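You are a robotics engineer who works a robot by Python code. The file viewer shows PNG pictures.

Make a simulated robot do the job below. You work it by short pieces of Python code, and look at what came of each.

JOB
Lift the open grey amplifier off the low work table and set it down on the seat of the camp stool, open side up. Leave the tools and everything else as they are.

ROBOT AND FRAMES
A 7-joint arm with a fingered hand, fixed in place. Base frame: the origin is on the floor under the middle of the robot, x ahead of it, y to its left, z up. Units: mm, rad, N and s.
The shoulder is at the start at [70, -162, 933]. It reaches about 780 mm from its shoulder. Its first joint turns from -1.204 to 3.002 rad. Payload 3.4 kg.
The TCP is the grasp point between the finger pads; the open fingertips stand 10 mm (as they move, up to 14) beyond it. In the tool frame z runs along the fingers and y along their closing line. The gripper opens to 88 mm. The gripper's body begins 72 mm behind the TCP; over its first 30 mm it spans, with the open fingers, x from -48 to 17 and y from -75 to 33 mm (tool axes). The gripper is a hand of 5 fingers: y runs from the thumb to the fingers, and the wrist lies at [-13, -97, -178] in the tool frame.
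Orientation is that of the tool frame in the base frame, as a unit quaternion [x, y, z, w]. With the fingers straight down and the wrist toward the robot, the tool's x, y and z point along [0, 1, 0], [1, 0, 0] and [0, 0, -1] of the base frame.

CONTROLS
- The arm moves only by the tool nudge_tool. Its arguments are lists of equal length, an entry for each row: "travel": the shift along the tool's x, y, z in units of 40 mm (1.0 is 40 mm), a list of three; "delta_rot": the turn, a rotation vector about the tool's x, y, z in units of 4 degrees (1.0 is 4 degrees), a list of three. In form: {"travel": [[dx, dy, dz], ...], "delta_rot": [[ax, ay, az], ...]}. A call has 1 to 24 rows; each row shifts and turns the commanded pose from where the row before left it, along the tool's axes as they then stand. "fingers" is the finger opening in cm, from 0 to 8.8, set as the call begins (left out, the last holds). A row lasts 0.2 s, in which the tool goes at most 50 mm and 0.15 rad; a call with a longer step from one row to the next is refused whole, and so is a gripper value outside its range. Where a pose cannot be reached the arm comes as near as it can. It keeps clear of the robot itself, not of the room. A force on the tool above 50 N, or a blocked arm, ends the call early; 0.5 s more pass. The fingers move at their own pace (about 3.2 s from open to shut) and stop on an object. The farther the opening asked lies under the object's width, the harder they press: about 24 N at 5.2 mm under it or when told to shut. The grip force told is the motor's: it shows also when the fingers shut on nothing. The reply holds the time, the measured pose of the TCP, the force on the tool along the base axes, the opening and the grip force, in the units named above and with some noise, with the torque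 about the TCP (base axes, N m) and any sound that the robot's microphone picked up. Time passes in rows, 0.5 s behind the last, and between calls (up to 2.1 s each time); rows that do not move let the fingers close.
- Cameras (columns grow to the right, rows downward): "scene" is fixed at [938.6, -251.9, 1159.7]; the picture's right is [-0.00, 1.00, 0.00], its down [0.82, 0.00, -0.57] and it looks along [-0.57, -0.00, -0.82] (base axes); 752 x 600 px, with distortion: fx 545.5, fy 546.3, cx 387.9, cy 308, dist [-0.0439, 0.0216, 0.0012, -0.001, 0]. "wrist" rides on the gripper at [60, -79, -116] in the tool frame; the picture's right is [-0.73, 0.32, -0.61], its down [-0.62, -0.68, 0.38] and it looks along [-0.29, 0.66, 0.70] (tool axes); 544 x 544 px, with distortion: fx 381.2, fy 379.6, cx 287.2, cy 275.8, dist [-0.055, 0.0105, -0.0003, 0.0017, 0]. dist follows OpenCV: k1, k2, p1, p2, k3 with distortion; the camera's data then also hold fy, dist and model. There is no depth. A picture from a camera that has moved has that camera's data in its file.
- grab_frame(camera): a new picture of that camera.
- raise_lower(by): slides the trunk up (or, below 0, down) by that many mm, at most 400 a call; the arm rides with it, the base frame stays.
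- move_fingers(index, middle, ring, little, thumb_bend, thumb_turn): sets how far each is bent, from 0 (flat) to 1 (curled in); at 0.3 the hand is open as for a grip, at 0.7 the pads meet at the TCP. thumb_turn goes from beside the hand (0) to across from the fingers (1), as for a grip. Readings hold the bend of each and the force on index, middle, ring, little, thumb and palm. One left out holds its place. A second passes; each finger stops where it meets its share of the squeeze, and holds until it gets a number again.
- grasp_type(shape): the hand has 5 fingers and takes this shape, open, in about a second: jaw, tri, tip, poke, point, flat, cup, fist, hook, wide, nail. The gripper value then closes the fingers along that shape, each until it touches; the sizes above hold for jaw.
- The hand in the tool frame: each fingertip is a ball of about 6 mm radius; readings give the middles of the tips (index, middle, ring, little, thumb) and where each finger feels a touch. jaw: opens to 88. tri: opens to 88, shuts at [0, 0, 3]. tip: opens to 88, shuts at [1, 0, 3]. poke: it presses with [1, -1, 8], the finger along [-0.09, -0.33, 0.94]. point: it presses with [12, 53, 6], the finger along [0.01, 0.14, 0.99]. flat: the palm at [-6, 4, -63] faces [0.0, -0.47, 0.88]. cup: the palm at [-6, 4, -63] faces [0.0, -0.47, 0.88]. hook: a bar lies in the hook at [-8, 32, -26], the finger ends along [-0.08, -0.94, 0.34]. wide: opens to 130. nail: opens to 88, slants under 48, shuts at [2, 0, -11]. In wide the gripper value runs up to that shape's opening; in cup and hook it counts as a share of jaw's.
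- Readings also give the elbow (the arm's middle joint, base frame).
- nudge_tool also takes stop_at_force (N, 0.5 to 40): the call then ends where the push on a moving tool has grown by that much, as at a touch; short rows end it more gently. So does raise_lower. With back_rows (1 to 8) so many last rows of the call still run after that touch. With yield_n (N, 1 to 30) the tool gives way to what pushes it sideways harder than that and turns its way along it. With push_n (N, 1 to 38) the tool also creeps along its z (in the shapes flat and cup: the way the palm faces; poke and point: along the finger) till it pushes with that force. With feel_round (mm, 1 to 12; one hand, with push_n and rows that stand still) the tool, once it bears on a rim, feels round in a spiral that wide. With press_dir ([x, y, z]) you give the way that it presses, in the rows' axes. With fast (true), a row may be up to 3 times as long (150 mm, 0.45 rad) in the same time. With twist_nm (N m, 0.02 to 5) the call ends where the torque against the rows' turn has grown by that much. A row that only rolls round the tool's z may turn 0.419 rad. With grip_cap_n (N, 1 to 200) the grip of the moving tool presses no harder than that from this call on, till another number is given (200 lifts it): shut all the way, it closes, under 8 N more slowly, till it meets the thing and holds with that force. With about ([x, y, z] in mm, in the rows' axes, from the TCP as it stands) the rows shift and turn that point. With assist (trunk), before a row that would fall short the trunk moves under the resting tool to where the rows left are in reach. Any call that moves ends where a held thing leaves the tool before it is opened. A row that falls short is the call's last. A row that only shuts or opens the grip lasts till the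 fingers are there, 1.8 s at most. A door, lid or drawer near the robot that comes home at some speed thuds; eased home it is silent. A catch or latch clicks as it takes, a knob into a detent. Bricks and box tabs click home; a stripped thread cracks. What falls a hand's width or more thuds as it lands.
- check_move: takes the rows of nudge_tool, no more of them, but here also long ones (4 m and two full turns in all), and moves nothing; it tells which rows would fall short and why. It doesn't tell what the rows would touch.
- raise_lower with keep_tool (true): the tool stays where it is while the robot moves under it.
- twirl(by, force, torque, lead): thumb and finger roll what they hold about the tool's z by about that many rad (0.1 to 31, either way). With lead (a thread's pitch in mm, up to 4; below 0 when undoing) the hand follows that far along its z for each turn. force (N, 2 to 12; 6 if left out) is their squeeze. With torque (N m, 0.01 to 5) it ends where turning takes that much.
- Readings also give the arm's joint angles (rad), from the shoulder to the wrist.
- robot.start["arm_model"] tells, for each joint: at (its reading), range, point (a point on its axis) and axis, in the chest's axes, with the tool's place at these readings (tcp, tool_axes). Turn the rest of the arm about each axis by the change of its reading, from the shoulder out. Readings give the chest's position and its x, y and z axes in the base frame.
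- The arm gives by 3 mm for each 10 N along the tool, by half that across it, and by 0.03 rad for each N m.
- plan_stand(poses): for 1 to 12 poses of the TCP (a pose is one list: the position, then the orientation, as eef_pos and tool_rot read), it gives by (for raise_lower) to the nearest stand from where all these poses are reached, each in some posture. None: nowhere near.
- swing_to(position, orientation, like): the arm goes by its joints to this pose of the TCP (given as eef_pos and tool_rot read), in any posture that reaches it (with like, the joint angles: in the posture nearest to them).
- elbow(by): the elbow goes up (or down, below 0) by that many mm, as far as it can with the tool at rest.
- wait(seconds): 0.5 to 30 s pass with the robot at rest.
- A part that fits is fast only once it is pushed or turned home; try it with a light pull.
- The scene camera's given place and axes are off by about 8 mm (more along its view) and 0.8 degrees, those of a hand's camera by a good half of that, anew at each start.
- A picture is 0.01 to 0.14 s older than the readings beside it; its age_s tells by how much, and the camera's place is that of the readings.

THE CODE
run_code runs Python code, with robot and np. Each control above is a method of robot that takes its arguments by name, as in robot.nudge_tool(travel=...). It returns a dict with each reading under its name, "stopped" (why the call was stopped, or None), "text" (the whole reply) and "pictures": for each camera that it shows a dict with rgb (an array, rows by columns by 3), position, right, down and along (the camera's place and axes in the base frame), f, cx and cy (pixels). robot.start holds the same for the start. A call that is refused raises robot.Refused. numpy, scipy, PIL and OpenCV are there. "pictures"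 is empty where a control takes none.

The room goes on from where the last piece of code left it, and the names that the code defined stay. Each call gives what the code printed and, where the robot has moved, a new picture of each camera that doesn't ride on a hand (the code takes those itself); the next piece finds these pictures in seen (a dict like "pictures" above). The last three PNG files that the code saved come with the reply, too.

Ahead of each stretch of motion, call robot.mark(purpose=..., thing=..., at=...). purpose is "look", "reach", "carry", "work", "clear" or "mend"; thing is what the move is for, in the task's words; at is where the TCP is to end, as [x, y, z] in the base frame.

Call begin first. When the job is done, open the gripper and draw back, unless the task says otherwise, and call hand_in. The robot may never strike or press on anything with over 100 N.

Request:
begin()

```text
The code runs in /workdir/runs/start0.
time_s: 0.0
eef_pos: [372.7, -212.8, 648.8]
tool_rot: [0.706, 0.708, 0.0, -0.001]
force: [0.0, 0.0, 0.2]
wrist_torque: [0.01, 0.02, 0.02]
grip_width: 87.6
finger_force: 0.0
shape: jaw
bend: [0.3, 0.3, 0.3, 0.3, 0.3, 0.97]
finger forces: [0.0, 0.0, 0.0, 0.1, 0.1, 0.0]
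fingertips: [[4.6, 48.7, 1.8], [-8.3, 50.2, 3.0], [-22.8, 51.1, 0.0], [-35.3, 48.3, -15.4], [-0.2, -49.8, 0.7]]
joint angles: [0.169, 1.114, -0.489, 2.496, 0.518, -1.415, 1.018]
elbow: [118.2, -433.4, 792.2]
trunk travel left (down, up): [-419.0, 521.0]
chest position: [0.7, -2.4, 931.6]
chest axes: [[1.0, 0.0004, 0.0], [-0.0004, 1.0, 0.002], [0.0, -0.002, 1.0]]
at 0 s; pictures: scene
```

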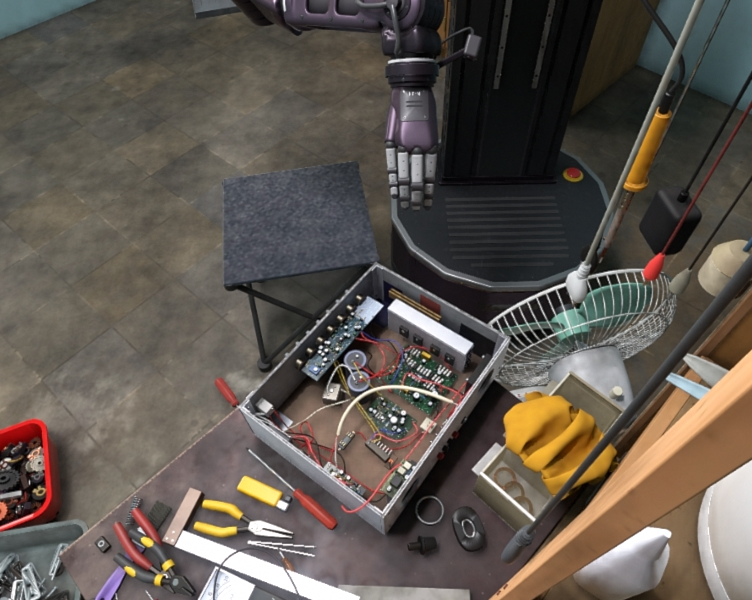

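```python
import numpy as np, cv2
from PIL import Image
print({k:v for k,v in robot.start.items() if k not in('pictures',)})
s=robot.grab_frame(camera='scene'); w=robot.grab_frame(camera='wrist')
S=s['pictures']['scene']; W=w['pictures']['wrist']
for P in (S,W): print({k:v for k,v in P.items() if k!='rgb'})
Image.fromarray(S['rgb']).save('s0.png')
Image.fromarray(W['rgb']).resize((1088,1088),Image.LANCZOS).save('w0.png')
Image.fromarray(S['rgb'][240:560,210:540]).resize((1320,1280),Image.LANCZOS).save('s0c.png')
```

```text
{'stopped': None, 'text': 'time_s: 0.0\neef_pos: [372.7, -212.8, 648.8]\ntool_rot: [0.706, 0.708, 0.0, -0.001]\nforce: [0.0, 0.0, 0.2]\nwrist_torque: [0.01, 0.02, 0.02]\ngrip_width: 87.6\nfinger_force: 0.0\nshape: jaw\nbend: [0.3, 0.3, 0.3, 0.3, 0.3, 0.97]\nfinger forces: [0.0, 0.0, 0.0, 0.1, 0.1, 0.0]\nfingertips: [[4.6, 48.7, 1.8], [-8.3, 50.2, 3.0], [-22.8, 51.1, 0.0], [-35.3, 48.3, -15.4], [-0.2, -49.8, 0.7]]\njoint angles: [0.169, 1.114, -0.489, 2.496, 0.518, -1.415, 1.018]\nelbow: [118.2, -433.4, 792.2]\ntrunk travel left (down, up): [-419.0, 521.0]\nchest position: [0.7, -2.4, 931.6]\nchest axes: [[1.0, 0.0004, 0.0], [-0.0004, 1.0, 0.002], [0.0, -0.002, 1.0]]', 'time_s': 0.0, 'eef_pos': [372.7, -212.8, 648.8], 'tool_rot': [0.706, 0.708, 0.0, -0.001], 'force': [0.0, 0.0, 0.2], 'wrist_torque': [0.01, 0.02, 0.02], 'grip_width': 87.6, 'finger_force': 0.0, 'shape': 'jaw', 'bend': [0.3, 0.3, 0.3, 0.3, 0.3, 0.97], 'finger forces': [0.0, 0.0, 0.0, 0.1, 0.1, 0.0], 'fingertips': [[4.6, 48.7, 1.8], [-8.3, 50.2, 3.0], [-22.8, 51.1, 0.0], [-35.3, 48.3, -15.4], [-0.2, -49.8, 0.7]], 'joint angles': [0.169, 1.114, -0.489, 2.496, 0.518, -1.415, 1.018], 'elbow': [118.2, -433.4, 792.2], 'trunk travel left (down, up)': [-419.0, 521.0], 'chest position': [0.7, -2.4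, 931.6], 'chest axes': [[1.0, 0.0004, 0.0], [-0.0004, 1.0, 0.002], [0.0, -0.002, 1.0]], 'arm_model': {'at': [0.1693, 1.11352, -0.48782, 2.49582, 0.51854, -1.41494, 1.01718], 'range': [[-1.15192, 2.96706], [-0.40143, 2.56563], [-2.56563, 2.56563], [0.03491, 2.51327], [-2.86234, 2.86234], [-1.41372, 1.41372], [-3.00197, 3.00197]], 'point': [[70.0, -93.2, 0.2], [70.0, -159.8, 0.3], [76.9, -243.0, -39.8], [119.8, -431.4, -141.1], [184.9, -371.8, -139.1], [275.0, -222.4, -106.1], [308.1, -222.5, -150.0]], 'axis': [[0.0, -1.0, 0.002], [-0.9857, -0.0003, -0.1686], [0.0744, -0.8982, -0.4333], [0.3285, -0.3882, 0.8611], [0.5072, 0.8415, 0.1859], [0.6802, -0.5234, 0.5133], [0.6015, -0.0017, -0.7988]], 'slides': [False, False, False, False, False, False, False], 'tcp': [371.8, -210.2, -284.0], 'tool_axes': [[-0.0013, 1.0, -0.003], [1.0, 0.0013, -0.0004], [-0.0003, -0.003, -1.0]]}}
{'position': array([ 938.6, -251.9, 1159.7]), 'right': array([-0.0027,  1.    ,  0.    ]), 'down': array([ 0.8209,  0.0022, -0.571 ]), 'along': array([-0.571 , -0.0016, -0.8209]), 'f': 545.5, 'cx': 387.9, 'cy': 308.0, 'fy': 546.3, 'dist': array([-0.0439,  0.0216,  0.0012, -0.001 ,  0.    ]), 'model': 'radial', 'age_s': 0.044}
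{'position': array([ 295.3, -151.9,  763.8]), 'right': array([ 0.3246, -0.7257,  0.6067]), 'down': array([-0.6805, -0.6247, -0.383 ]), 'along': array([ 0.6569, -0.2884, -0.6966]), 'f': 381.2, 'cx': 287.2, 'cy': 275.8, 'fy': 379.6, 'dist': array([-0.055 ,  0.0105, -0.0003,  0.0017,  0.    ]), 'model': 'radial', 'age_s': 0.032}
at 0 s; pictures: s0.png, w0.png, s0c.png
```

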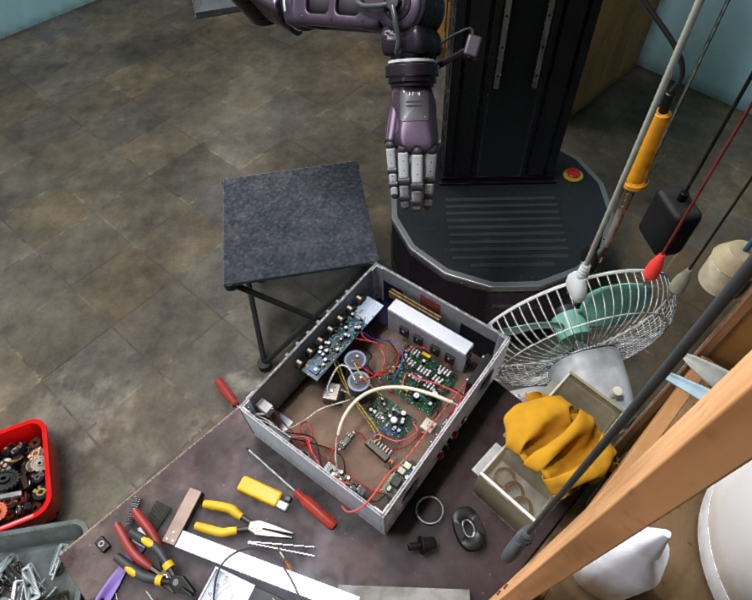

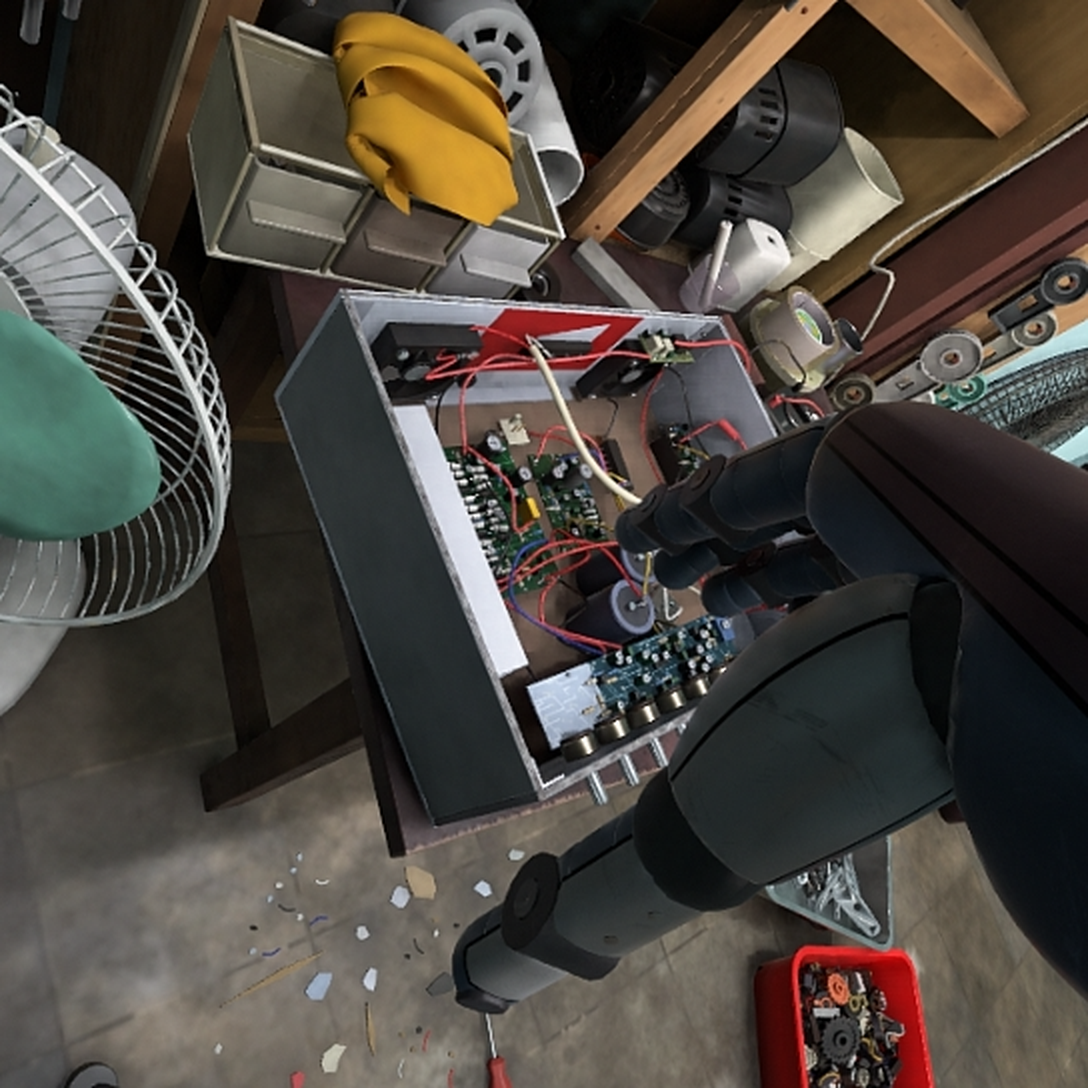

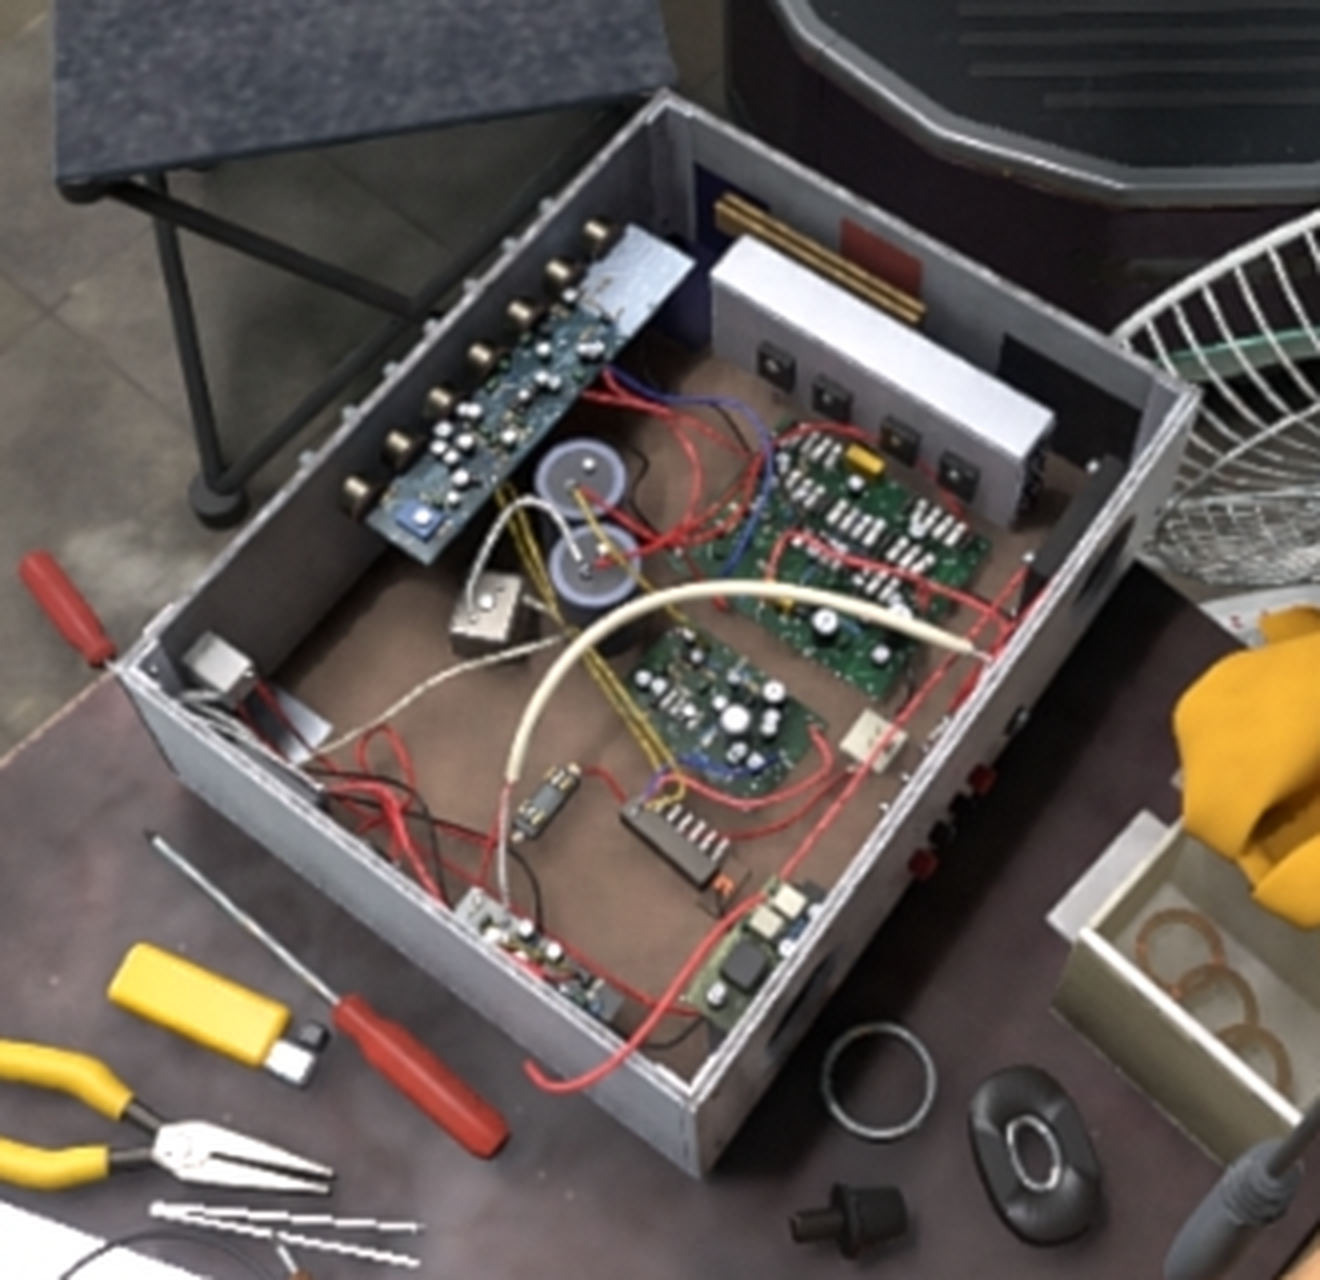

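```python
def ray(P,u,v):
    K=np.array([[P['f'],0,P['cx']],[0,P['fy'],P['cy']],[0,0,1]])
    x,y=cv2.undistortPoints(np.array([[[u,v]]],float),K,np.array(P['dist']))[0,0]
    d=x*np.array(P['right'])+y*np.array(P['down'])+np.array(P['along'])
    return np.array(P['position'],float),d/np.linalg.norm(d)
def proj(P,X):
    X=np.atleast_2d(X).astype(float)-P['position']
    c=np.stack([X@P['right'],X@P['down'],X@P['along']],1)
    K=np.array([[P['f'],0,P['cx']],[0,P['fy'],P['cy']],[0,0,1]])
    return cv2.projectPoints(c,np.zeros(3),np.zeros(3),K,np.array(P['dist']))[0][:,0]
def tri(*obs):
    A=np.zeros((3,3));b=np.zeros(3);R=[]
    for P,u,v in obs:
        o,d=ray(P,u,v);M=np.eye(3)-np.outer(d,d);A+=M;b+=M@o;R.append((o,M))
    X=np.linalg.solve(A,b)
    return X,[round(float(np.linalg.norm(M@(X-o))),1) for o,M in R]
def onz(P,u,v,z):
    o,d=ray(P,u,v);return o+d*(z-o[2])/d[2]
np.set_printoptions(precision=1,suppress=True)
def sc(x,y): return (S,210+(x+.5)/4-.5,240+(y+.5)/4-.5)
def wc(x,y): return (W,(x+.5)/2-.5,(y+.5)/2-.5)
for n,a,b in [('A',(665,92),(540,798)),('B',(1198,395),(340,290)),('C',(697,1105),(722,316)),('cap',(581,478),(632,606)),('yel',(865,461),(533,507)),('pcb',(695,262),(527,686)),('pcb2',(632,225),(551,748)),('hs',(711,272),(527,664))]:
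    print(n,tri(sc(*a),wc(*b)))
Image.fromarray(S['rgb'][140:390,190:420]).resize((1150,1250),Image.LANCZOS).save('s0d.png')
Image.fromarray(W['rgb'][130:430,120:420]).resize((1200,1200),Image.LANCZOS).save('w0c.png')
```

```text
A (array([ 413.2, -275.2,  527. ]), [4.3, 4.3])
B (array([548.4, -94.9, 525.7]), [7.3, 7.3])
C (array([ 779.8, -264.8,  525.7]), [8.2, 8.2])
cap (array([ 555.3, -304.8,  485.6]), [5.5, 5.5])
yel (array([ 553.4, -215.5,  498.1]), [16.0, 16.0])
pcb (array([ 468.9, -264.8,  495.2]), [5.2, 5.2])
pcb2 (array([ 451.4, -288.1,  494.7]), [4.7, 4.7])
hs (array([ 475.8, -258.9,  498.5]), [5.2, 5.2])
at 0 s; pictures: s0d.png, w0c.png
```

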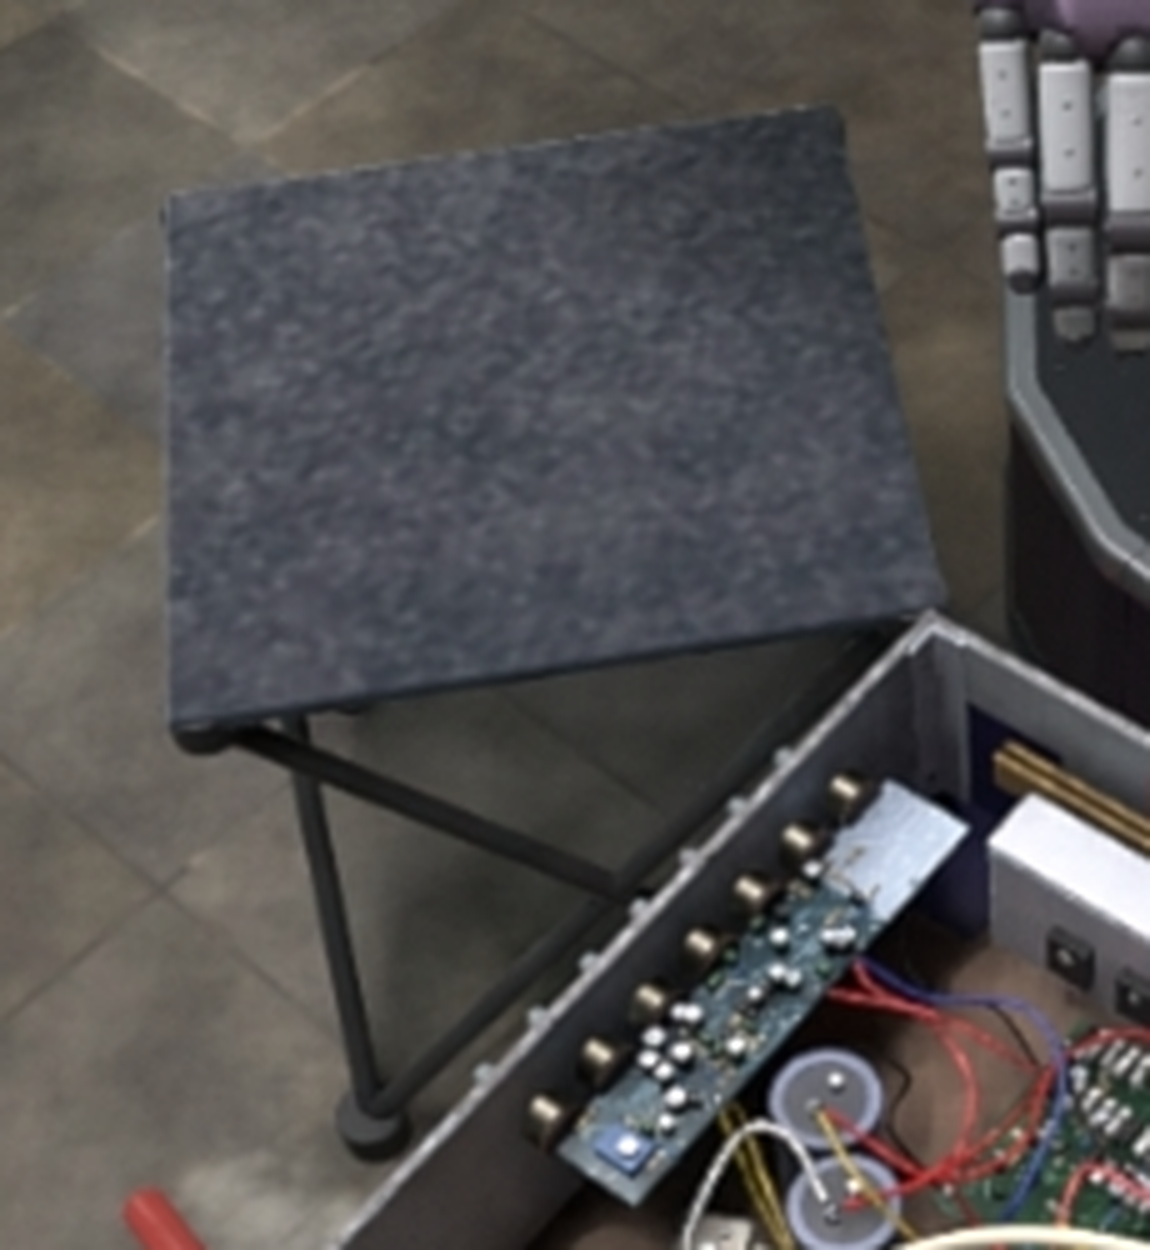

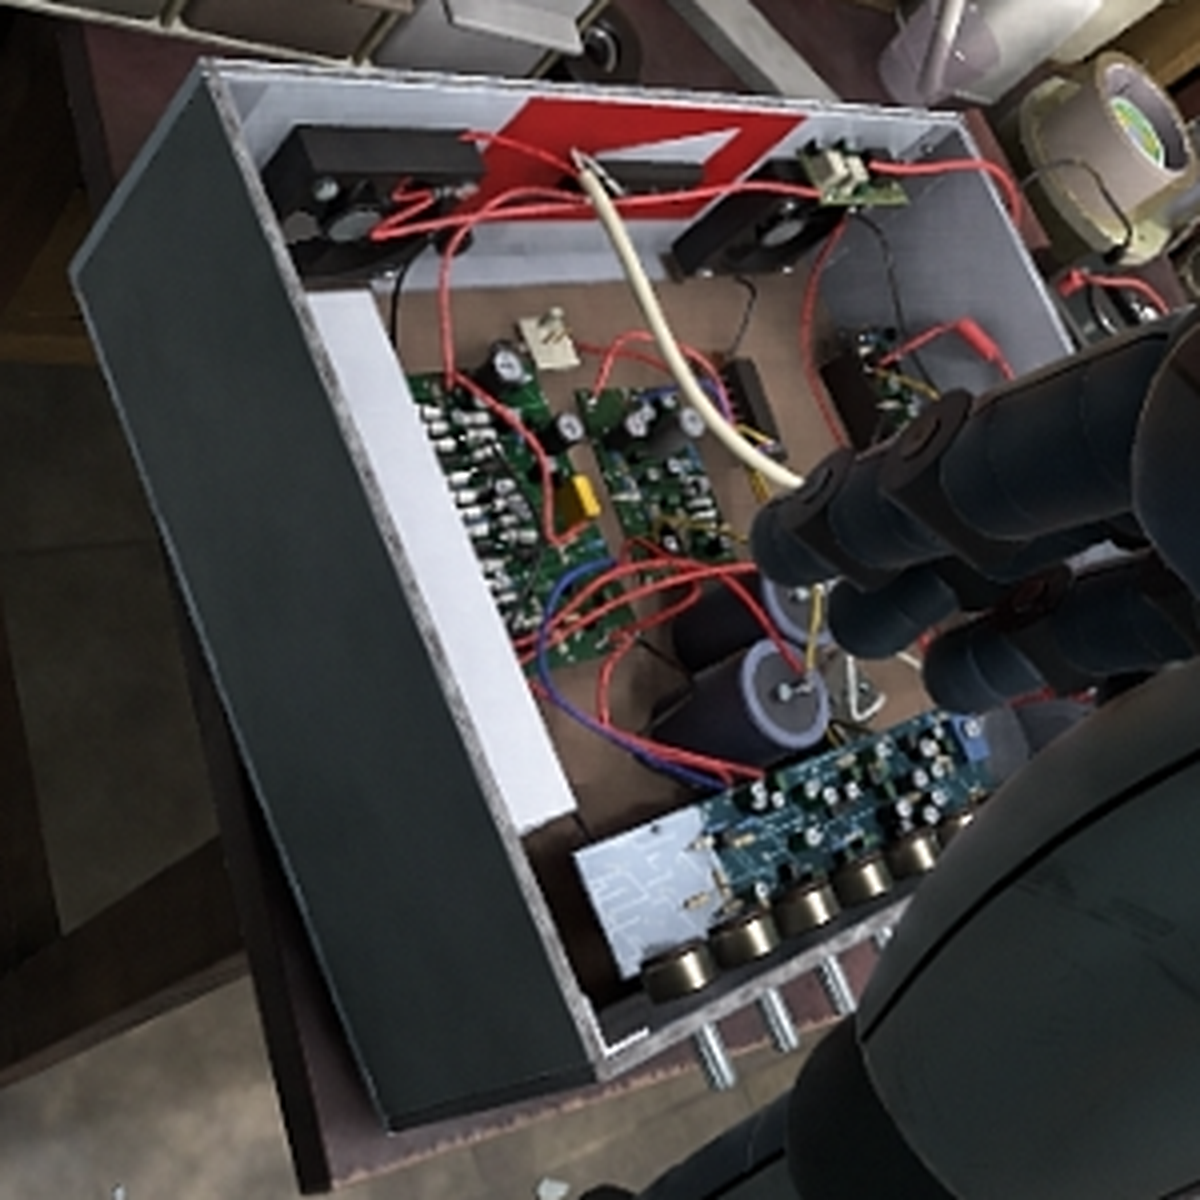

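```python
from scipy.spatial.transform import Rotation as Rot
def avg(cam,n=6):
    L=[robot.grab_frame(camera=cam) for _ in range(n)]
    P=dict(L[-1]['pictures'][cam]); P['rgb']=np.mean([l['pictures'][cam]['rgb'] for l in L],0).astype(np.uint8)
    return P,L[-1]
S,_=avg('scene');W,r0=avg('wrist')
print(r0['text'])
def crop(P,x0,y0,x1,y1,k,name,gam=1.0,pts=None):
    im=(255*(P['rgb'][y0:y1,x0:x1]/255.)**gam).astype(np.uint8)
    im=np.array(Image.fromarray(im).resize(((x1-x0)*k,(y1-y0)*k),Image.BICUBIC))
    if pts is not None:
        for u,v in pts: cv2.circle(im,(int((u-x0+.5)*k),int((v-y0+.5)*k)),4,(0,255,0),-1)
    Image.fromarray(im).save(name)
R0=Rot.from_quat(robot.start['tool_rot']).as_matrix();p0=np.array(robot.start['eef_pos'])
tips=np.array(robot.start['fingertips'])@R0.T+p0
crop(S,360,20,500,220,6,'a.png',0.7,proj(S,tips))
crop(W,200,180,544,544,3,'b.png',0.5,proj(W,tips))
crop(S,370,320,520,545,6,'c.png',0.7)
```

```text
taken
at 0 s; pictures: a.png, b.png, c.png
```

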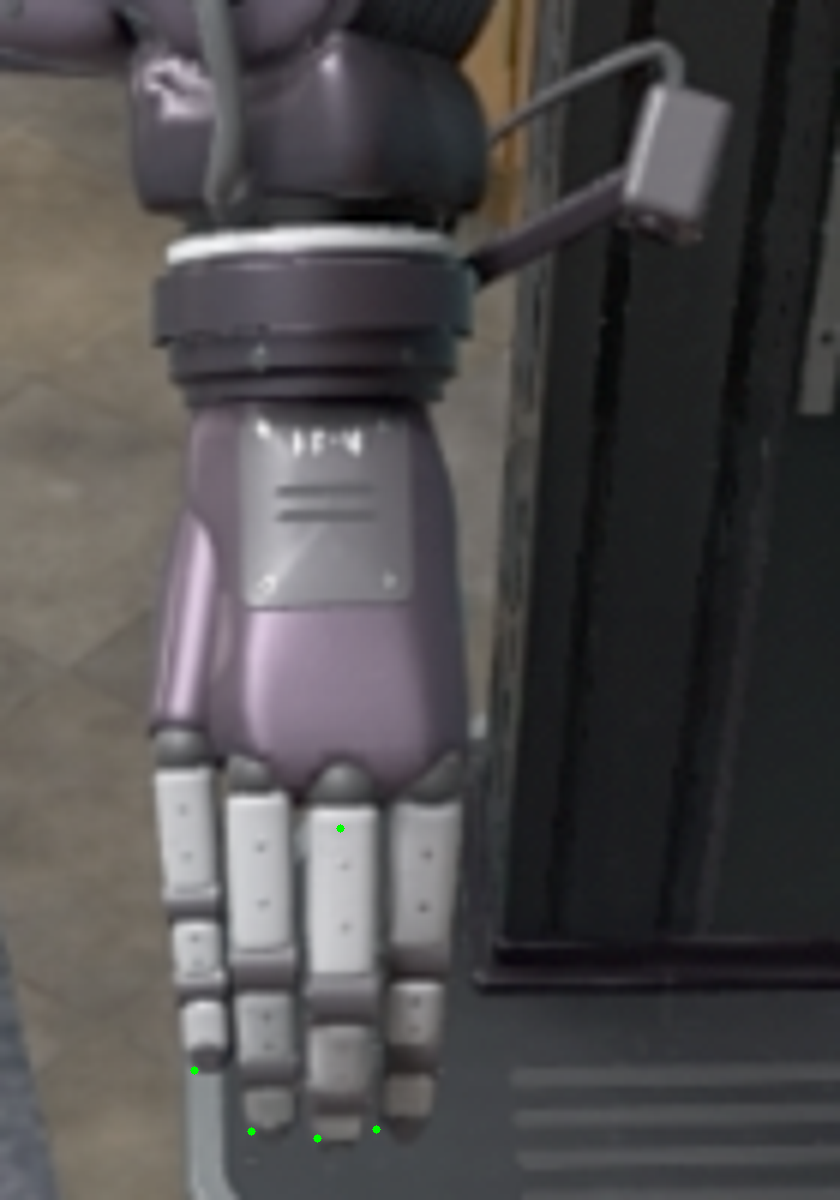

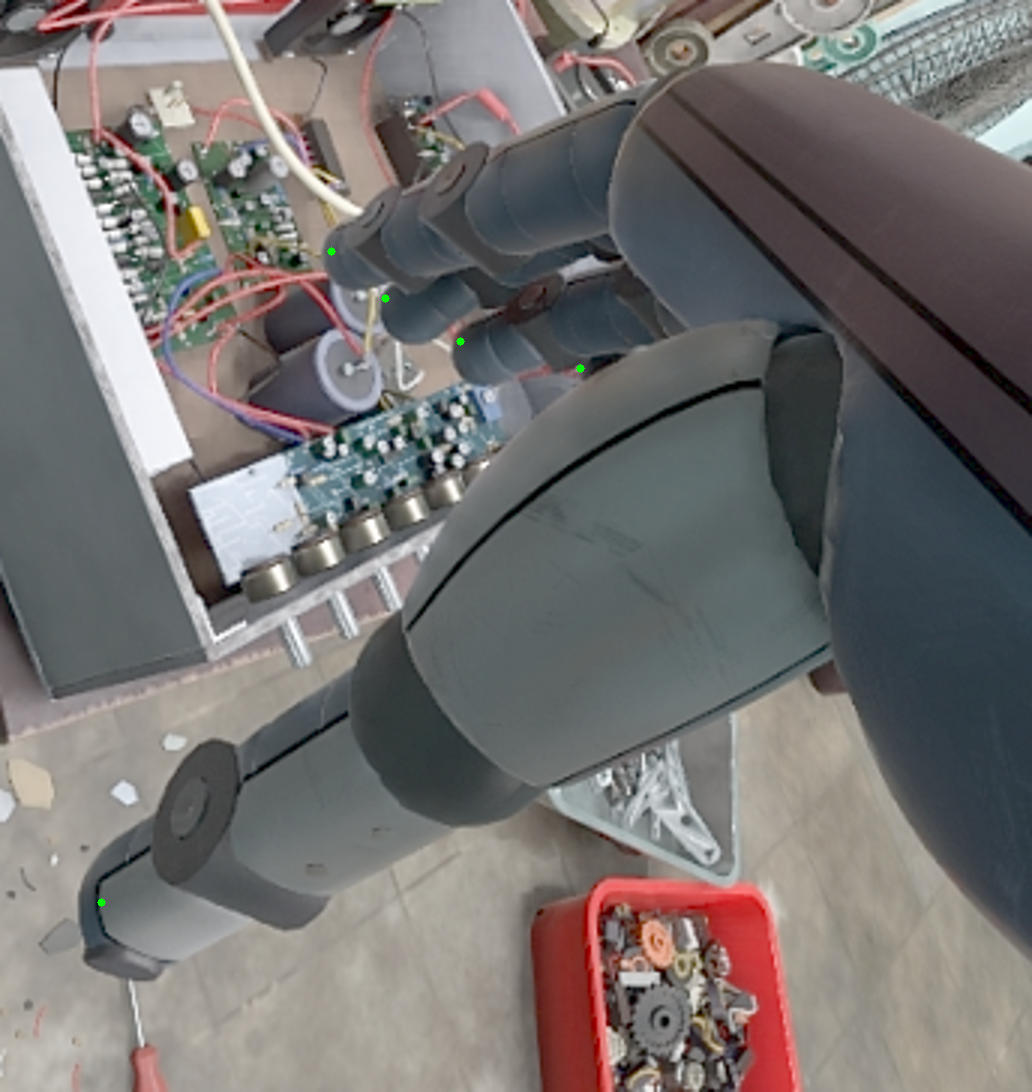

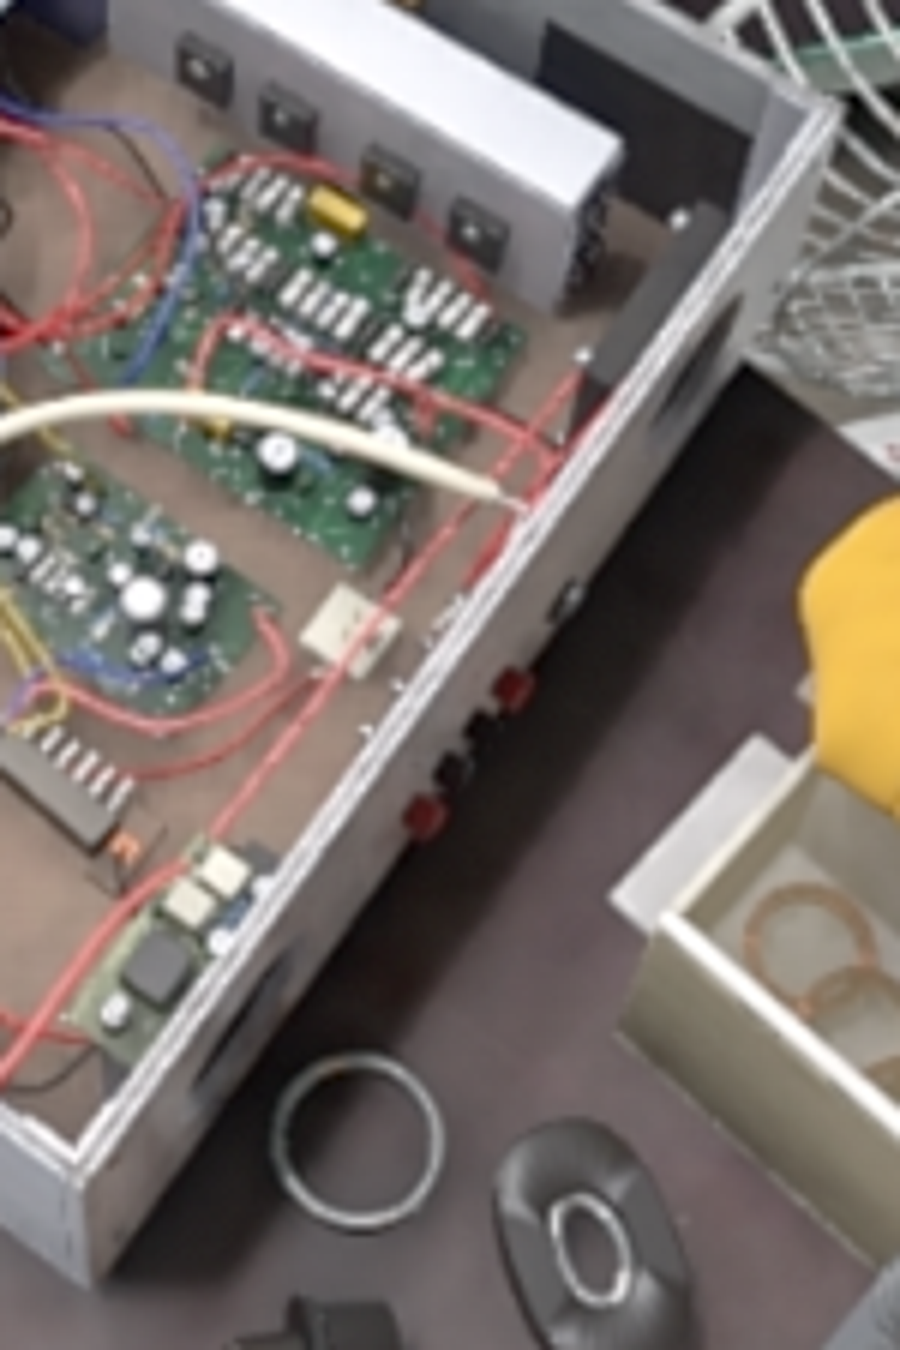

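```python
from scipy.optimize import least_squares
def px(x0,y0,k): return lambda x,y:np.array([x0+(x+.5)/k-.5,y0+(y+.5)/k-.5])
sa=px(360,20,6);wb=px(200,180,3);s4=px(210,240,4);w4=px(120,130,4);s6=px(370,320,6);s5=px(190,140,5)
def adjS(P,c):
    Q=dict(P);R=Rot.from_rotvec(c[3:]).as_matrix()
    Q['position']=P['position']+c[:3]
    for k in('right','down','along'):Q[k]=R@P[k]
    return Q
def adjW(P,c):
    B=np.stack([P['right'],P['down'],P['along']],1)
    return adjS(P,np.r_[B@c[:3],B@c[3:]])
def boxpts(b):
    cx,cy,zt,th,L,Wd,H=b
    u=np.array([np.cos(th),np.sin(th),0]);n=np.array([-np.sin(th),np.cos(th),0]);c=np.array([cx,cy,zt])
    d=dict(A=c-u*L/2-n*Wd/2,B=c-u*L/2+n*Wd/2,C=c+u*L/2+n*Wd/2,D=c+u*L/2-n*Wd/2)
    for k in 'ABCD': d[k.lower()]=d[k]-[0,0,H]
    return d
oS=dict(A=s4(665,88),B=s6(838,100),C=s6(80,1182),D=s4(117,670),c=s6(92,1288),d=s4(180,778))
oW=dict(A=w4(598,1080),B=w4(200,58),C=w4(963,112),a=w4(388,1133),b=w4(70,275))
tS=[sa(403,1112),sa(337,1120),sa(268,1112),sa(207,1050)]
tW={0:wb(352,262),1:wb(410,315),2:wb(480,355),4:wb(125,922)}
pairs={'cap':(s4(581,478),w4(785,693)),'pcb':(s4(695,262),w4(574,852)),'pcb2':(s4(632,225),w4(622,977)),'hs':(s4(711,272),w4(576,808)),'hs2':(s6(572,208),w4(370,291)),'c1':(s6(362,501),w4(507,363)),'c2':(s6(277,453),w4(571,428))}
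def res(x):
    Sx=adjS(S,x[:6]);Wx=adjW(W,x[6:12]);d=boxpts(x[12:19]);r=[]
    for k,v in oS.items(): r+=list((proj(Sx,d[k])[0]-v)/.7)
    for k,v in oW.items(): r+=list((proj(Wx,d[k])[0]-v)/.7)
    for i,v in enumerate(tS): r+=list((proj(Sx,tips[i])[0]-v)/1.2)
    for i,v in tW.items(): r+=list((proj(Wx,tips[i])[0]-v)/3)
    for j,(a,b) in enumerate(pairs.values()):
        X=x[19+3*j:22+3*j]; r+=list((proj(Sx,X)[0]-a)/.7)+list((proj(Wx,X)[0]-b)/.7)
    r+=list(x[:3]/6)+list(x[3:6]/.01)+list(x[6:9]/3)+list(x[9:12]/.006)
    return np.array(r)
x0=np.r_[np.zeros(12),596,-270,526,-.63,287,225,95,np.concatenate([tri((S,*a),(W,*b))[0] for a,b in pairs.values()])]
f=least_squares(res,x0,loss='soft_l1',x_scale='jac');x=f.x
print(res(x));print(x[:3],np.degrees(x[3:6]),x[6:9],np.degrees(x[9:12]));print(x[12:19],np.degrees(x[15]))
cS,cW,box=x[:6],x[6:12],x[12:19]
Sx=adjS(S,cS);Wx=adjW(W,cW);print(boxpts(box))
th=box[3];U=np.array([np.cos(th),np.sin(th),0]);N=np.array([-np.sin(th),np.cos(th),0]);Z=np.array([0,0,1.]);C0=box[:3].copy()
loc=lambda X:np.array([(X-C0)@U,(X-C0)@N,X[2]-C0[2]])
for j,k in enumerate(pairs):print(k,x[19+3*j:22+3*j],loc(x[19+3*j:22+3*j]))
def onpl(P,uv,p,n):
    o,d=ray(P,*uv);return o+d*((p-o)@n)/(d@n)
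Wd=box[5]
for n_,uv in dict(red1=s6(513,688),red2=s6(424,815),grom=s6(568,597)).items(): print(n_,[loc(onpl(Sx,uv,C0+N*(Wd/2+e),N)) for e in (2,8,14)])
for n_,uv in dict(blk1=w4(592,160),blk2=w4(703,165),fan1=w4(478,135),fan1b=w4(300,124),pcb=w4(800,150),red=w4(527,100),redb=w4(690,220),fan2=w4(790,160)).items(): print(n_,loc(onpl(Wx,uv,C0+N*(Wd/2-4),N)))
print('foot',onz(Sx,*s5(373,1120),15),onz(Sx,*s5(345,700),8))
for z in (320,340,360,380):print(z,[onz(Sx,*s5(*p),z)[:2] for p in [(172,720),(945,598),(838,105),(166,195)]],onz(Sx,*s5(200,735),z-14))
# finger shape in the tool frame
for n_,uv,xx in [('iDIP',wb(374,213),13),('iPIP',wb(452,177),16),('tIP',wb(190,805),9),('tMCP',wb(450,715),2),('tbase',wb(790,470),3)]:
    print(n_,R0.T@(onpl(Wx,uv,p0+R0[:,0]*xx,R0[:,0])-p0))
```

```text
[-0.4  0.5 -0.1  0.6  0.2 -0.3 -0.3  0.6 -0.1 -0.6 -0.9 -0.6  1.6 -0.8
 -0.5  0.4  0.4  0.1 -0.9  0.1 -1.1 -0.5 -0.8 -0.6  0.1 -0.3  0.4 -0.
  0.7  0.2 -0.1  0.6 -0.6 -0.2 -0.2  0.2  0.3 -0.4  0.5  0.2  0.3  0.2
  0.1  0.1  0.1  0.1  0.2  0.1  0.1  0.1 -0.  -0.  -0.  -0.  -0.7 -0.
 -0.3 -0.3  4.1  0.1  0.6  0.7 -0.1 -0.  -0.1 -0.1 -0.7  0.2 -1.  -1.8
 -0.3 -0.8 -0.6 -0.9 -0.4 -0.1 -1.3 -0.6]
[-4.1  1.  -6.1] [-1.1 -0.2 -0.5] [-1.9 -2.6 -1.2] [-0.  -0.4 -0.2]
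[ 597.5 -272.5  522.    -0.6  288.7  226.    87.1] -36.33349470887151
{'A': array([ 414.2, -278. ,  522. ]), 'B': array([548.1, -95.9, 522. ]), 'C': array([ 780.7, -267. ,  522. ]), 'D': array([ 646.8, -449. ,  522. ]), 'a': array([ 414.2, -278. ,  434.9]), 'b': array([548.1, -95.9, 434.9]), 'c': array([ 780.7, -267. ,  434.9]), 'd': array([ 646.8, -449. ,  434.9])}
cap [ 556.8 -307.2  481.5] [-12.2 -52.1 -40.5]
pcb [ 470.5 -267.1  489.6] [-105.5  -70.9  -32.4]
pcb2 [ 452.7 -290.7  489. ] [-105.8 -100.5  -33. ]
hs [ 477.6 -261.3  493.4] [-103.2  -62.   -28.6]
hs2 [ 557.8 -154.7  492.8] [-101.8   71.4  -29.2]
c1 [ 611.7 -199.3  451.6] [-31.9  67.4 -70.4]
c2 [ 602.3 -223.1  458.4] [-25.4  42.6 -63.6]
red1 [array([-16.5, 115. , -84. ]), array([ -0.3, 121. , -41.9]), array([ 15.9, 127. ,   0.2])]
red2 [array([ 21.2, 115. , -81.8]), array([ 35.1, 121. , -39.9]), array([ 49.1, 127. ,   2.1])]
grom [array([-38.6, 115. , -74.2]), array([-21.1, 121. , -32.7]), array([ -3.7, 127. ,   8.8])]
blk1 [-10.4 109.  -28.1]
blk2 [ 37.  109.  -29.3]
fan1 [-58.4 109.  -18.1]
fan1b [-112.8  109.   -16.1]
pcb [ 73.7 109.  -19.7]
red [-52.7 109.   -2.6]
redb [ 59.  109.  -60.7]
fan2 [ 74.5 109.  -25.3]
foot [ 303.2 -563.5   15. ] [  44.5 -612.1    8. ]
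320 [array([ 295.2, -580.2]), array([ 240.8, -280.8]), array([ -53.9, -331.2]), array([  -2.8, -633.4])] [ 292.1 -573.3  306. ]
340 [array([ 310.5, -572.3]), array([ 257.4, -280.1]), array([ -30.2, -329.3]), array([  19.6, -624.2])] [ 307.2 -565.7  326. ]
360 [array([ 325.9, -564.4]), array([ 274.1, -279.4]), array([  -6.5, -327.3]), array([  42.1, -615. ])] [ 322.4 -558.1  346. ]
380 [array([ 341.2, -556.5]), array([ 290.7, -278.7]), array([  17.2, -325.4]), array([  64.6, -605.8])] [ 337.6 -550.5  366. ]
iDIP [ 13.   42.8 -14.5]
iPIP [ 16.   32.3 -36.2]
tIP [  9.  -43.2 -18.9]
tMCP [  2.  -33.  -42.9]
tbase [  3.  -17.7 -74.7]
at 0 s; pictures: none, as the robot has not moved
```

```python
w2=px(0,0,2)
for n_,a,b in [('cream',s6(497,495),w4(585,175)),('handle1',s6(612,897),w2(530,286)),('handle2',s6(762,737),w2(465,272)),('drawer',s6(665,915),w2(548,243))]:
    X,e=tri((Sx,*a),(Wx,*b));print(n_,X,loc(X),e)
for z in range(500,1050,75):
    X=onz(Sx,578,300,z);print(z,X,loc(X),proj(Wx,X))
def Rtool(yaw,tilt=0):
    y=np.array([np.cos(yaw),np.sin(yaw),0]);z=-Z;R=np.stack([np.cross(y,z),y,z],1)
    # tilt>0: the fingers point a little back toward the thumb side
    return R@Rot.from_rotvec([tilt,0,0]).as_matrix()
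yawN=th+np.pi/2
Rg=Rtool(yawN,np.radians(6));print(np.round(Rg[:,2]@N,3))
pg=C0+U*(-28)+N*(Wd/2-2)-Z*55
ps=np.array([245,-405,370.]);Rs=Rtool(np.radians(10),np.radians(12))
q=lambda R:list(map(float,Rot.from_matrix(R).as_quat()))
pose=lambda p,R:list(map(float,p))+q(R)
print(robot.plan_stand(poses=[pose(pg+Z*90,Rg),pose(pg,Rg),pose(pg+Z*70,Rtool(yawN,np.radians(18))),pose(ps+Z*120,Rs),pose(ps,Rs)])['text'])
AM=robot.start['arm_model']
def fk(j,chest):
    T=np.eye(4);pts=[]
    for i in range(7):
        a=np.array(AM['axis'][i]);a=a/np.linalg.norm(a);p=np.array(AM['point'][i]);pts.append(T[:3,:3]@p+T[:3,3]+chest)
        R=Rot.from_rotvec(a*(j[i]-AM['at'][i])).as_matrix();M=np.eye(4);M[:3,:3]=R;M[:3,3]=p-R@p;T=T@M
    return T[:3,:3]@np.array(AM['tcp'])+T[:3,3]+chest,T[:3,:3]@np.array(AM['tool_axes']).T,pts
lo,hi=np.array(AM['range']).T
def ik(p,R,j0,chest):
    def r(j):
        a,B,_=fk(j,chest);return np.r_[a-p,300*Rot.from_matrix(B@R.T).as_rotvec(),1.0*(j-j0)]
    f=least_squares(r,np.clip(j0,lo+1e-3,hi-1e-3),bounds=(lo,hi));return f.x,np.linalg.norm(f.fun[:6])
for by in(-100,-150,-200,-250):
    ch=np.array(robot.start['chest position'])+Z*by;j=np.array(AM['at']);print(by)
    for p,R in[(p0,R0),(pg+Z*90,Rg),(pg,Rg),(pg+Z*70,Rtool(yawN,np.radians(18))),((pg+ps)/2+Z*110,Rtool(.6,.2)),(ps+Z*120,Rs),(ps,Rs)]:
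        j,e=ik(p,R,j,ch);print('  ',np.round(j,2).tolist(),round(e,1),fk(j,ch)[2][3])
```

```text
cream [ 634.3 -178.   503.3] [-26.3  97.9 -18.7] [0.3, 0.3]
handle1 [ 713.6 -157.2  476.2] [ 25.2 161.6 -45.8] [0.2, 0.2]
handle2 [ 679.1 -122.5  475.5] [-23.1 169.1 -46.5] [0.9, 0.9]
drawer [ 725.2 -149.1  500.1] [ 29.8 175.1 -21.9] [0.9, 0.9]
500 [473.6  19.  500. ] [-272.5  161.4  -22. ] [[-28.7  97.7]]
575 [526.5 -12.  575. ] [-211.5  167.8   53. ] [[83.5 22.2]]
650 [579.4 -43.  650. ] [-150.6  174.2  128. ] [[208.1 -56.7]]
725 [632.3 -73.9 725. ] [-89.6 180.5 203. ] [[ 341.9 -137. ]]
800 [ 685.1 -104.9  800. ] [-28.7 186.9 278. ] [[ 483.1 -221.4]]
875 [ 738.  -135.9  875. ] [ 32.3 193.3 353. ] [[ 643.7 -329.8]]
950 [ 790.9 -166.9  950. ] [ 93.3 199.7 428. ] [[ 878.4 -524.3]]
1025 [ 843.8 -197.8 1025. ] [154.2 206.1 503. ] [[1350.1 -963.3]]
-0.105
by: None
-100
   [1.08, 1.34, -1.04, 2.51, 0.99, -1.41, 1.15] 16.9 [ 161.7 -457.1  799.9]
   [1.19, 0.45, -0.95, 0.82, 1.38, -1.23, -0.75] 0.0 [ 344.9 -275.1  740.8]
   [1.12, 0.3, -0.93, 0.47, 1.41, -1.07, -1.02] 0.0 [ 349.5 -233.3  715.9]
   [1.29, 0.26, -1.04, 0.47, 1.29, -1.29, -0.83] 0.0 [ 367.8 -217.9  762.2]
   [0.85, 1.25, -1.09, 1.87, 1.32, -0.99, -0.02] 0.0 [ 170.  -448.1  763.7]
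   [0.87, 1.89, -1.71, 2.14, 1.05, -0.36, 0.37] 0.0 [  13.6 -464.1  875. ]
   [0.59, 1.55, -1.74, 1.83, -0.07, -0.2, 1.49] 0.1 [  85.8 -470.5  801.2]
-150
   [1.73, 1.36, -1.51, 2.51, 1.2, -1.41, 1.18] 12.7 [ 162.5 -458.   799.3]
   [1.38, 0.52, -1.25, 0.88, 1.63, -1.19, -0.67] 0.0 [ 348.3 -293.1  736.7]
   [1.23, 0.45, -1.25, 0.72, 1.64, -1.05, -0.82] 0.0 [ 347.6 -271.4  694.4]
   [1.43, 0.34, -1.34, 0.6, 1.57, -1.31, -0.72] 0.0 [ 368.8 -240.   745.5]
   [1.23, 1.32, -1.38, 1.92, 1.44, -1.02, 0.01] 0.0 [ 171.5 -454.2  752.7]
   [1.18, 2.02, -1.75, 2.22, 1.33, -0.61, 0.09] 0.0 [ -33.3 -452.   819.7]
   [1.42, 1.76, -2.36, 1.98, 0.79, -0.31, 0.53] 0.0 [  30.6 -469.5  768.4]
-200
   [2.27, 1.33, -1.87, 2.51, 1.38, -1.41, 1.2] 0.1 [ 153.2 -455.3  791.2]
   [1.56, 0.54, -1.5, 0.89, 1.84, -1.18, -0.65] 0.0 [ 349.6 -298.   732.3]
   [1.4, 0.52, -1.5, 0.83, 1.83, -1.03, -0.74] 0.0 [ 349.6 -290.1  686.1]
   [1.58, 0.36, -1.58, 0.63, 1.79, -1.32, -0.69] 0.0 [ 369.5 -245.7  734.7]
   [1.55, 1.33, -1.58, 1.94, 1.55, -1.1, 0.01] 0.0 [ 170.5 -455.9  730. ]
   [1.49, 2.12, -1.73, 2.27, 1.46, -0.94, -0.02] 0.0 [ -66.3 -440.5  738.9]
   [1.56, 1.94, -2.24, 2.1, 1.11, -0.56, 0.15] 0.0 [ -21.6 -458.   716.3]
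-250
   [2.59, 1.26, -2.03, 2.42, 1.57, -1.41, 1.13] 0.0 [ 144.3 -447.8  778. ]
   [1.71, 0.53, -1.64, 0.86, 1.98, -1.21, -0.65] 0.0 [ 349.4 -293.2  719.9]
   [1.55, 0.54, -1.65, 0.88, 1.96, -1.05, -0.7] 0.0 [ 350.  -297.1  674.5]
   [1.71, 0.34, -1.71, 0.59, 1.94, -1.37, -0.71] 0.0 [ 369.1 -238.9  718.4]
   [1.78, 1.33, -1.68, 1.94, 1.65, -1.2, 0.01] 0.0 [ 170.9 -455.2  701.1]
   [1.73, 2.14, -1.64, 2.29, 1.56, -1.24, -0.03] 0.0 [ -70.9 -437.2  657.7]
   [1.76, 2.1, -2.14, 2.19, 1.26, -0.86, -0.02] 0.0 [ -60.  -440.8  642.6]
at 0 s; pictures: scene
```

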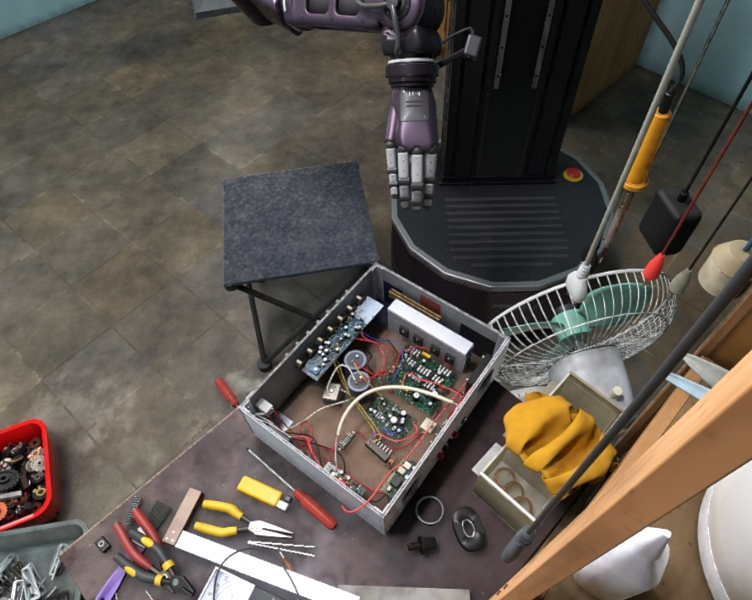

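```python
pg=C0+U*(-38)+N*(Wd/2-2)-Z*55
for t in(0,6,10,14,18,24):
    print(t,[robot.plan_stand(poses=[pose(pg+Z*h,Rtool(yawN,np.radians(t)))])['text'] for h in(0,40,90)],[robot.plan_stand(poses=[pose(ps+Z*h,Rtool(.17,np.radians(t)))])['text'] for h in(0,120)])
for t in (6,10,14):
    print(robot.plan_stand(poses=[pose(pg+Z*80,Rg),pose(pg,Rg),pose(pg+Z*40,Rtool(yawN,np.radians(t))),pose(ps+Z*120,Rs),pose(ps,Rs)])['text'])
```

```text
0 ['by: -300.0', 'by: -200.0', 'by: -200.0'] ['by: -100.0', 'by: 0.0']
6 ['by: -300.0', 'by: -200.0', 'by: -200.0'] ['by: -100.0', 'by: 0.0']
10 ['by: -200.0', 'by: -200.0', 'by: -200.0'] ['by: -100.0', 'by: 0.0']
14 ['by: None', 'by: None', 'by: None'] ['by: -100.0', 'by: 0.0']
18 ['by: None', 'by: None', 'by: None'] ['by: -100.0', 'by: 0.0']
24 ['by: None', 'by: None', 'by: None'] ['by: -100.0', 'by: 0.0']
by: -200.0
by: -200.0
by: None
at 0 s; pictures: scene
```

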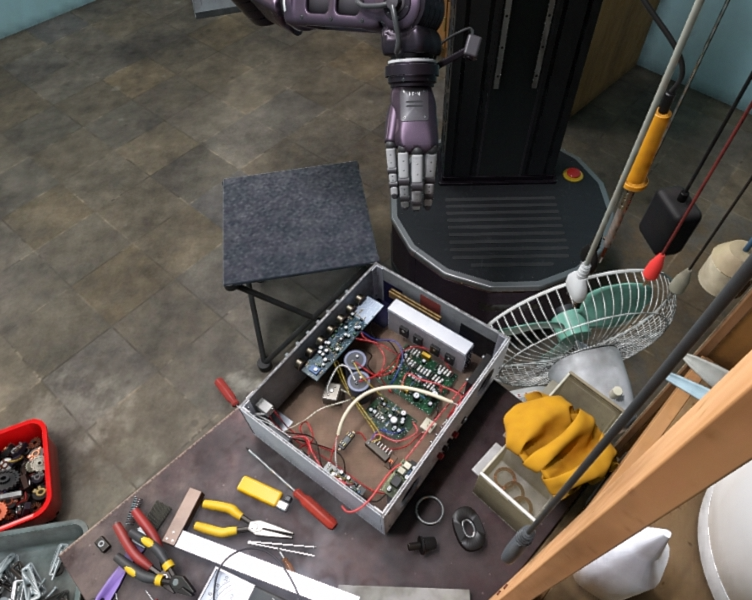

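```python
from scipy.spatial.transform import Slerp
def rows(p,R,poses):
    T=[];D=[]
    for p2,R2 in poses:
        T.append((R.T@(p2-p)/40).tolist());D.append((np.degrees(Rot.from_matrix(R.T@R2).as_rotvec())/4).tolist());p,R=p2,R2
    return dict(travel=T,delta_rot=D)
def line(p,R,p2,R2,n,ease=True):
    sl=Slerp([0,1],Rot.from_matrix([R,R2]));out=[]
    for i in range(1,n+1):
        s=i/n
        if ease:s=.5-.5*np.cos(np.pi*s)
        out.append((p+(p2-p)*s,sl(min(s,1)).as_matrix()))
    return out
cur=lambda r:(np.array(r['eef_pos'],float),Rot.from_quat(r['tool_rot']).as_matrix())
pa=np.r_[pg[:2],p0[2]]
for t in (6,10,14,18):
    print(t,robot.check_move(**rows(p0,R0,line(p0,R0,pa,Rtool(yawN,np.radians(t)),13)))['text'])
```

```text
6 every row is in reach
fingertips at the last pose, as now bent (base frame): [[657.0, -118.0, 641.0], [668.0, -126.0, 640.0], [680.0, -134.0, 643.0], [690.0, -142.0, 659.0], [602.0, -200.0, 653.0]]
10 every row is in reach
fingertips at the last pose, as now bent (base frame): [[656.0, -119.0, 638.0], [668.0, -126.0, 637.0], [680.0, -134.0, 640.0], [691.0, -141.0, 656.0], [603.0, -200.0, 656.0]]
14 every row is in reach
fingertips at the last pose, as now bent (base frame): [[656.0, -120.0, 635.0], [668.0, -127.0, 634.0], [679.0, -135.0, 637.0], [691.0, -141.0, 653.0], [603.0, -200.0, 660.0]]
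18 every row is in reach
fingertips at the last pose, as now bent (base frame): [[655.0, -120.0, 632.0], [667.0, -128.0, 631.0], [679.0, -136.0, 633.0], [691.0, -141.0, 649.0], [603.0, -199.0, 663.0]]
at 0 s; pictures: scene
```

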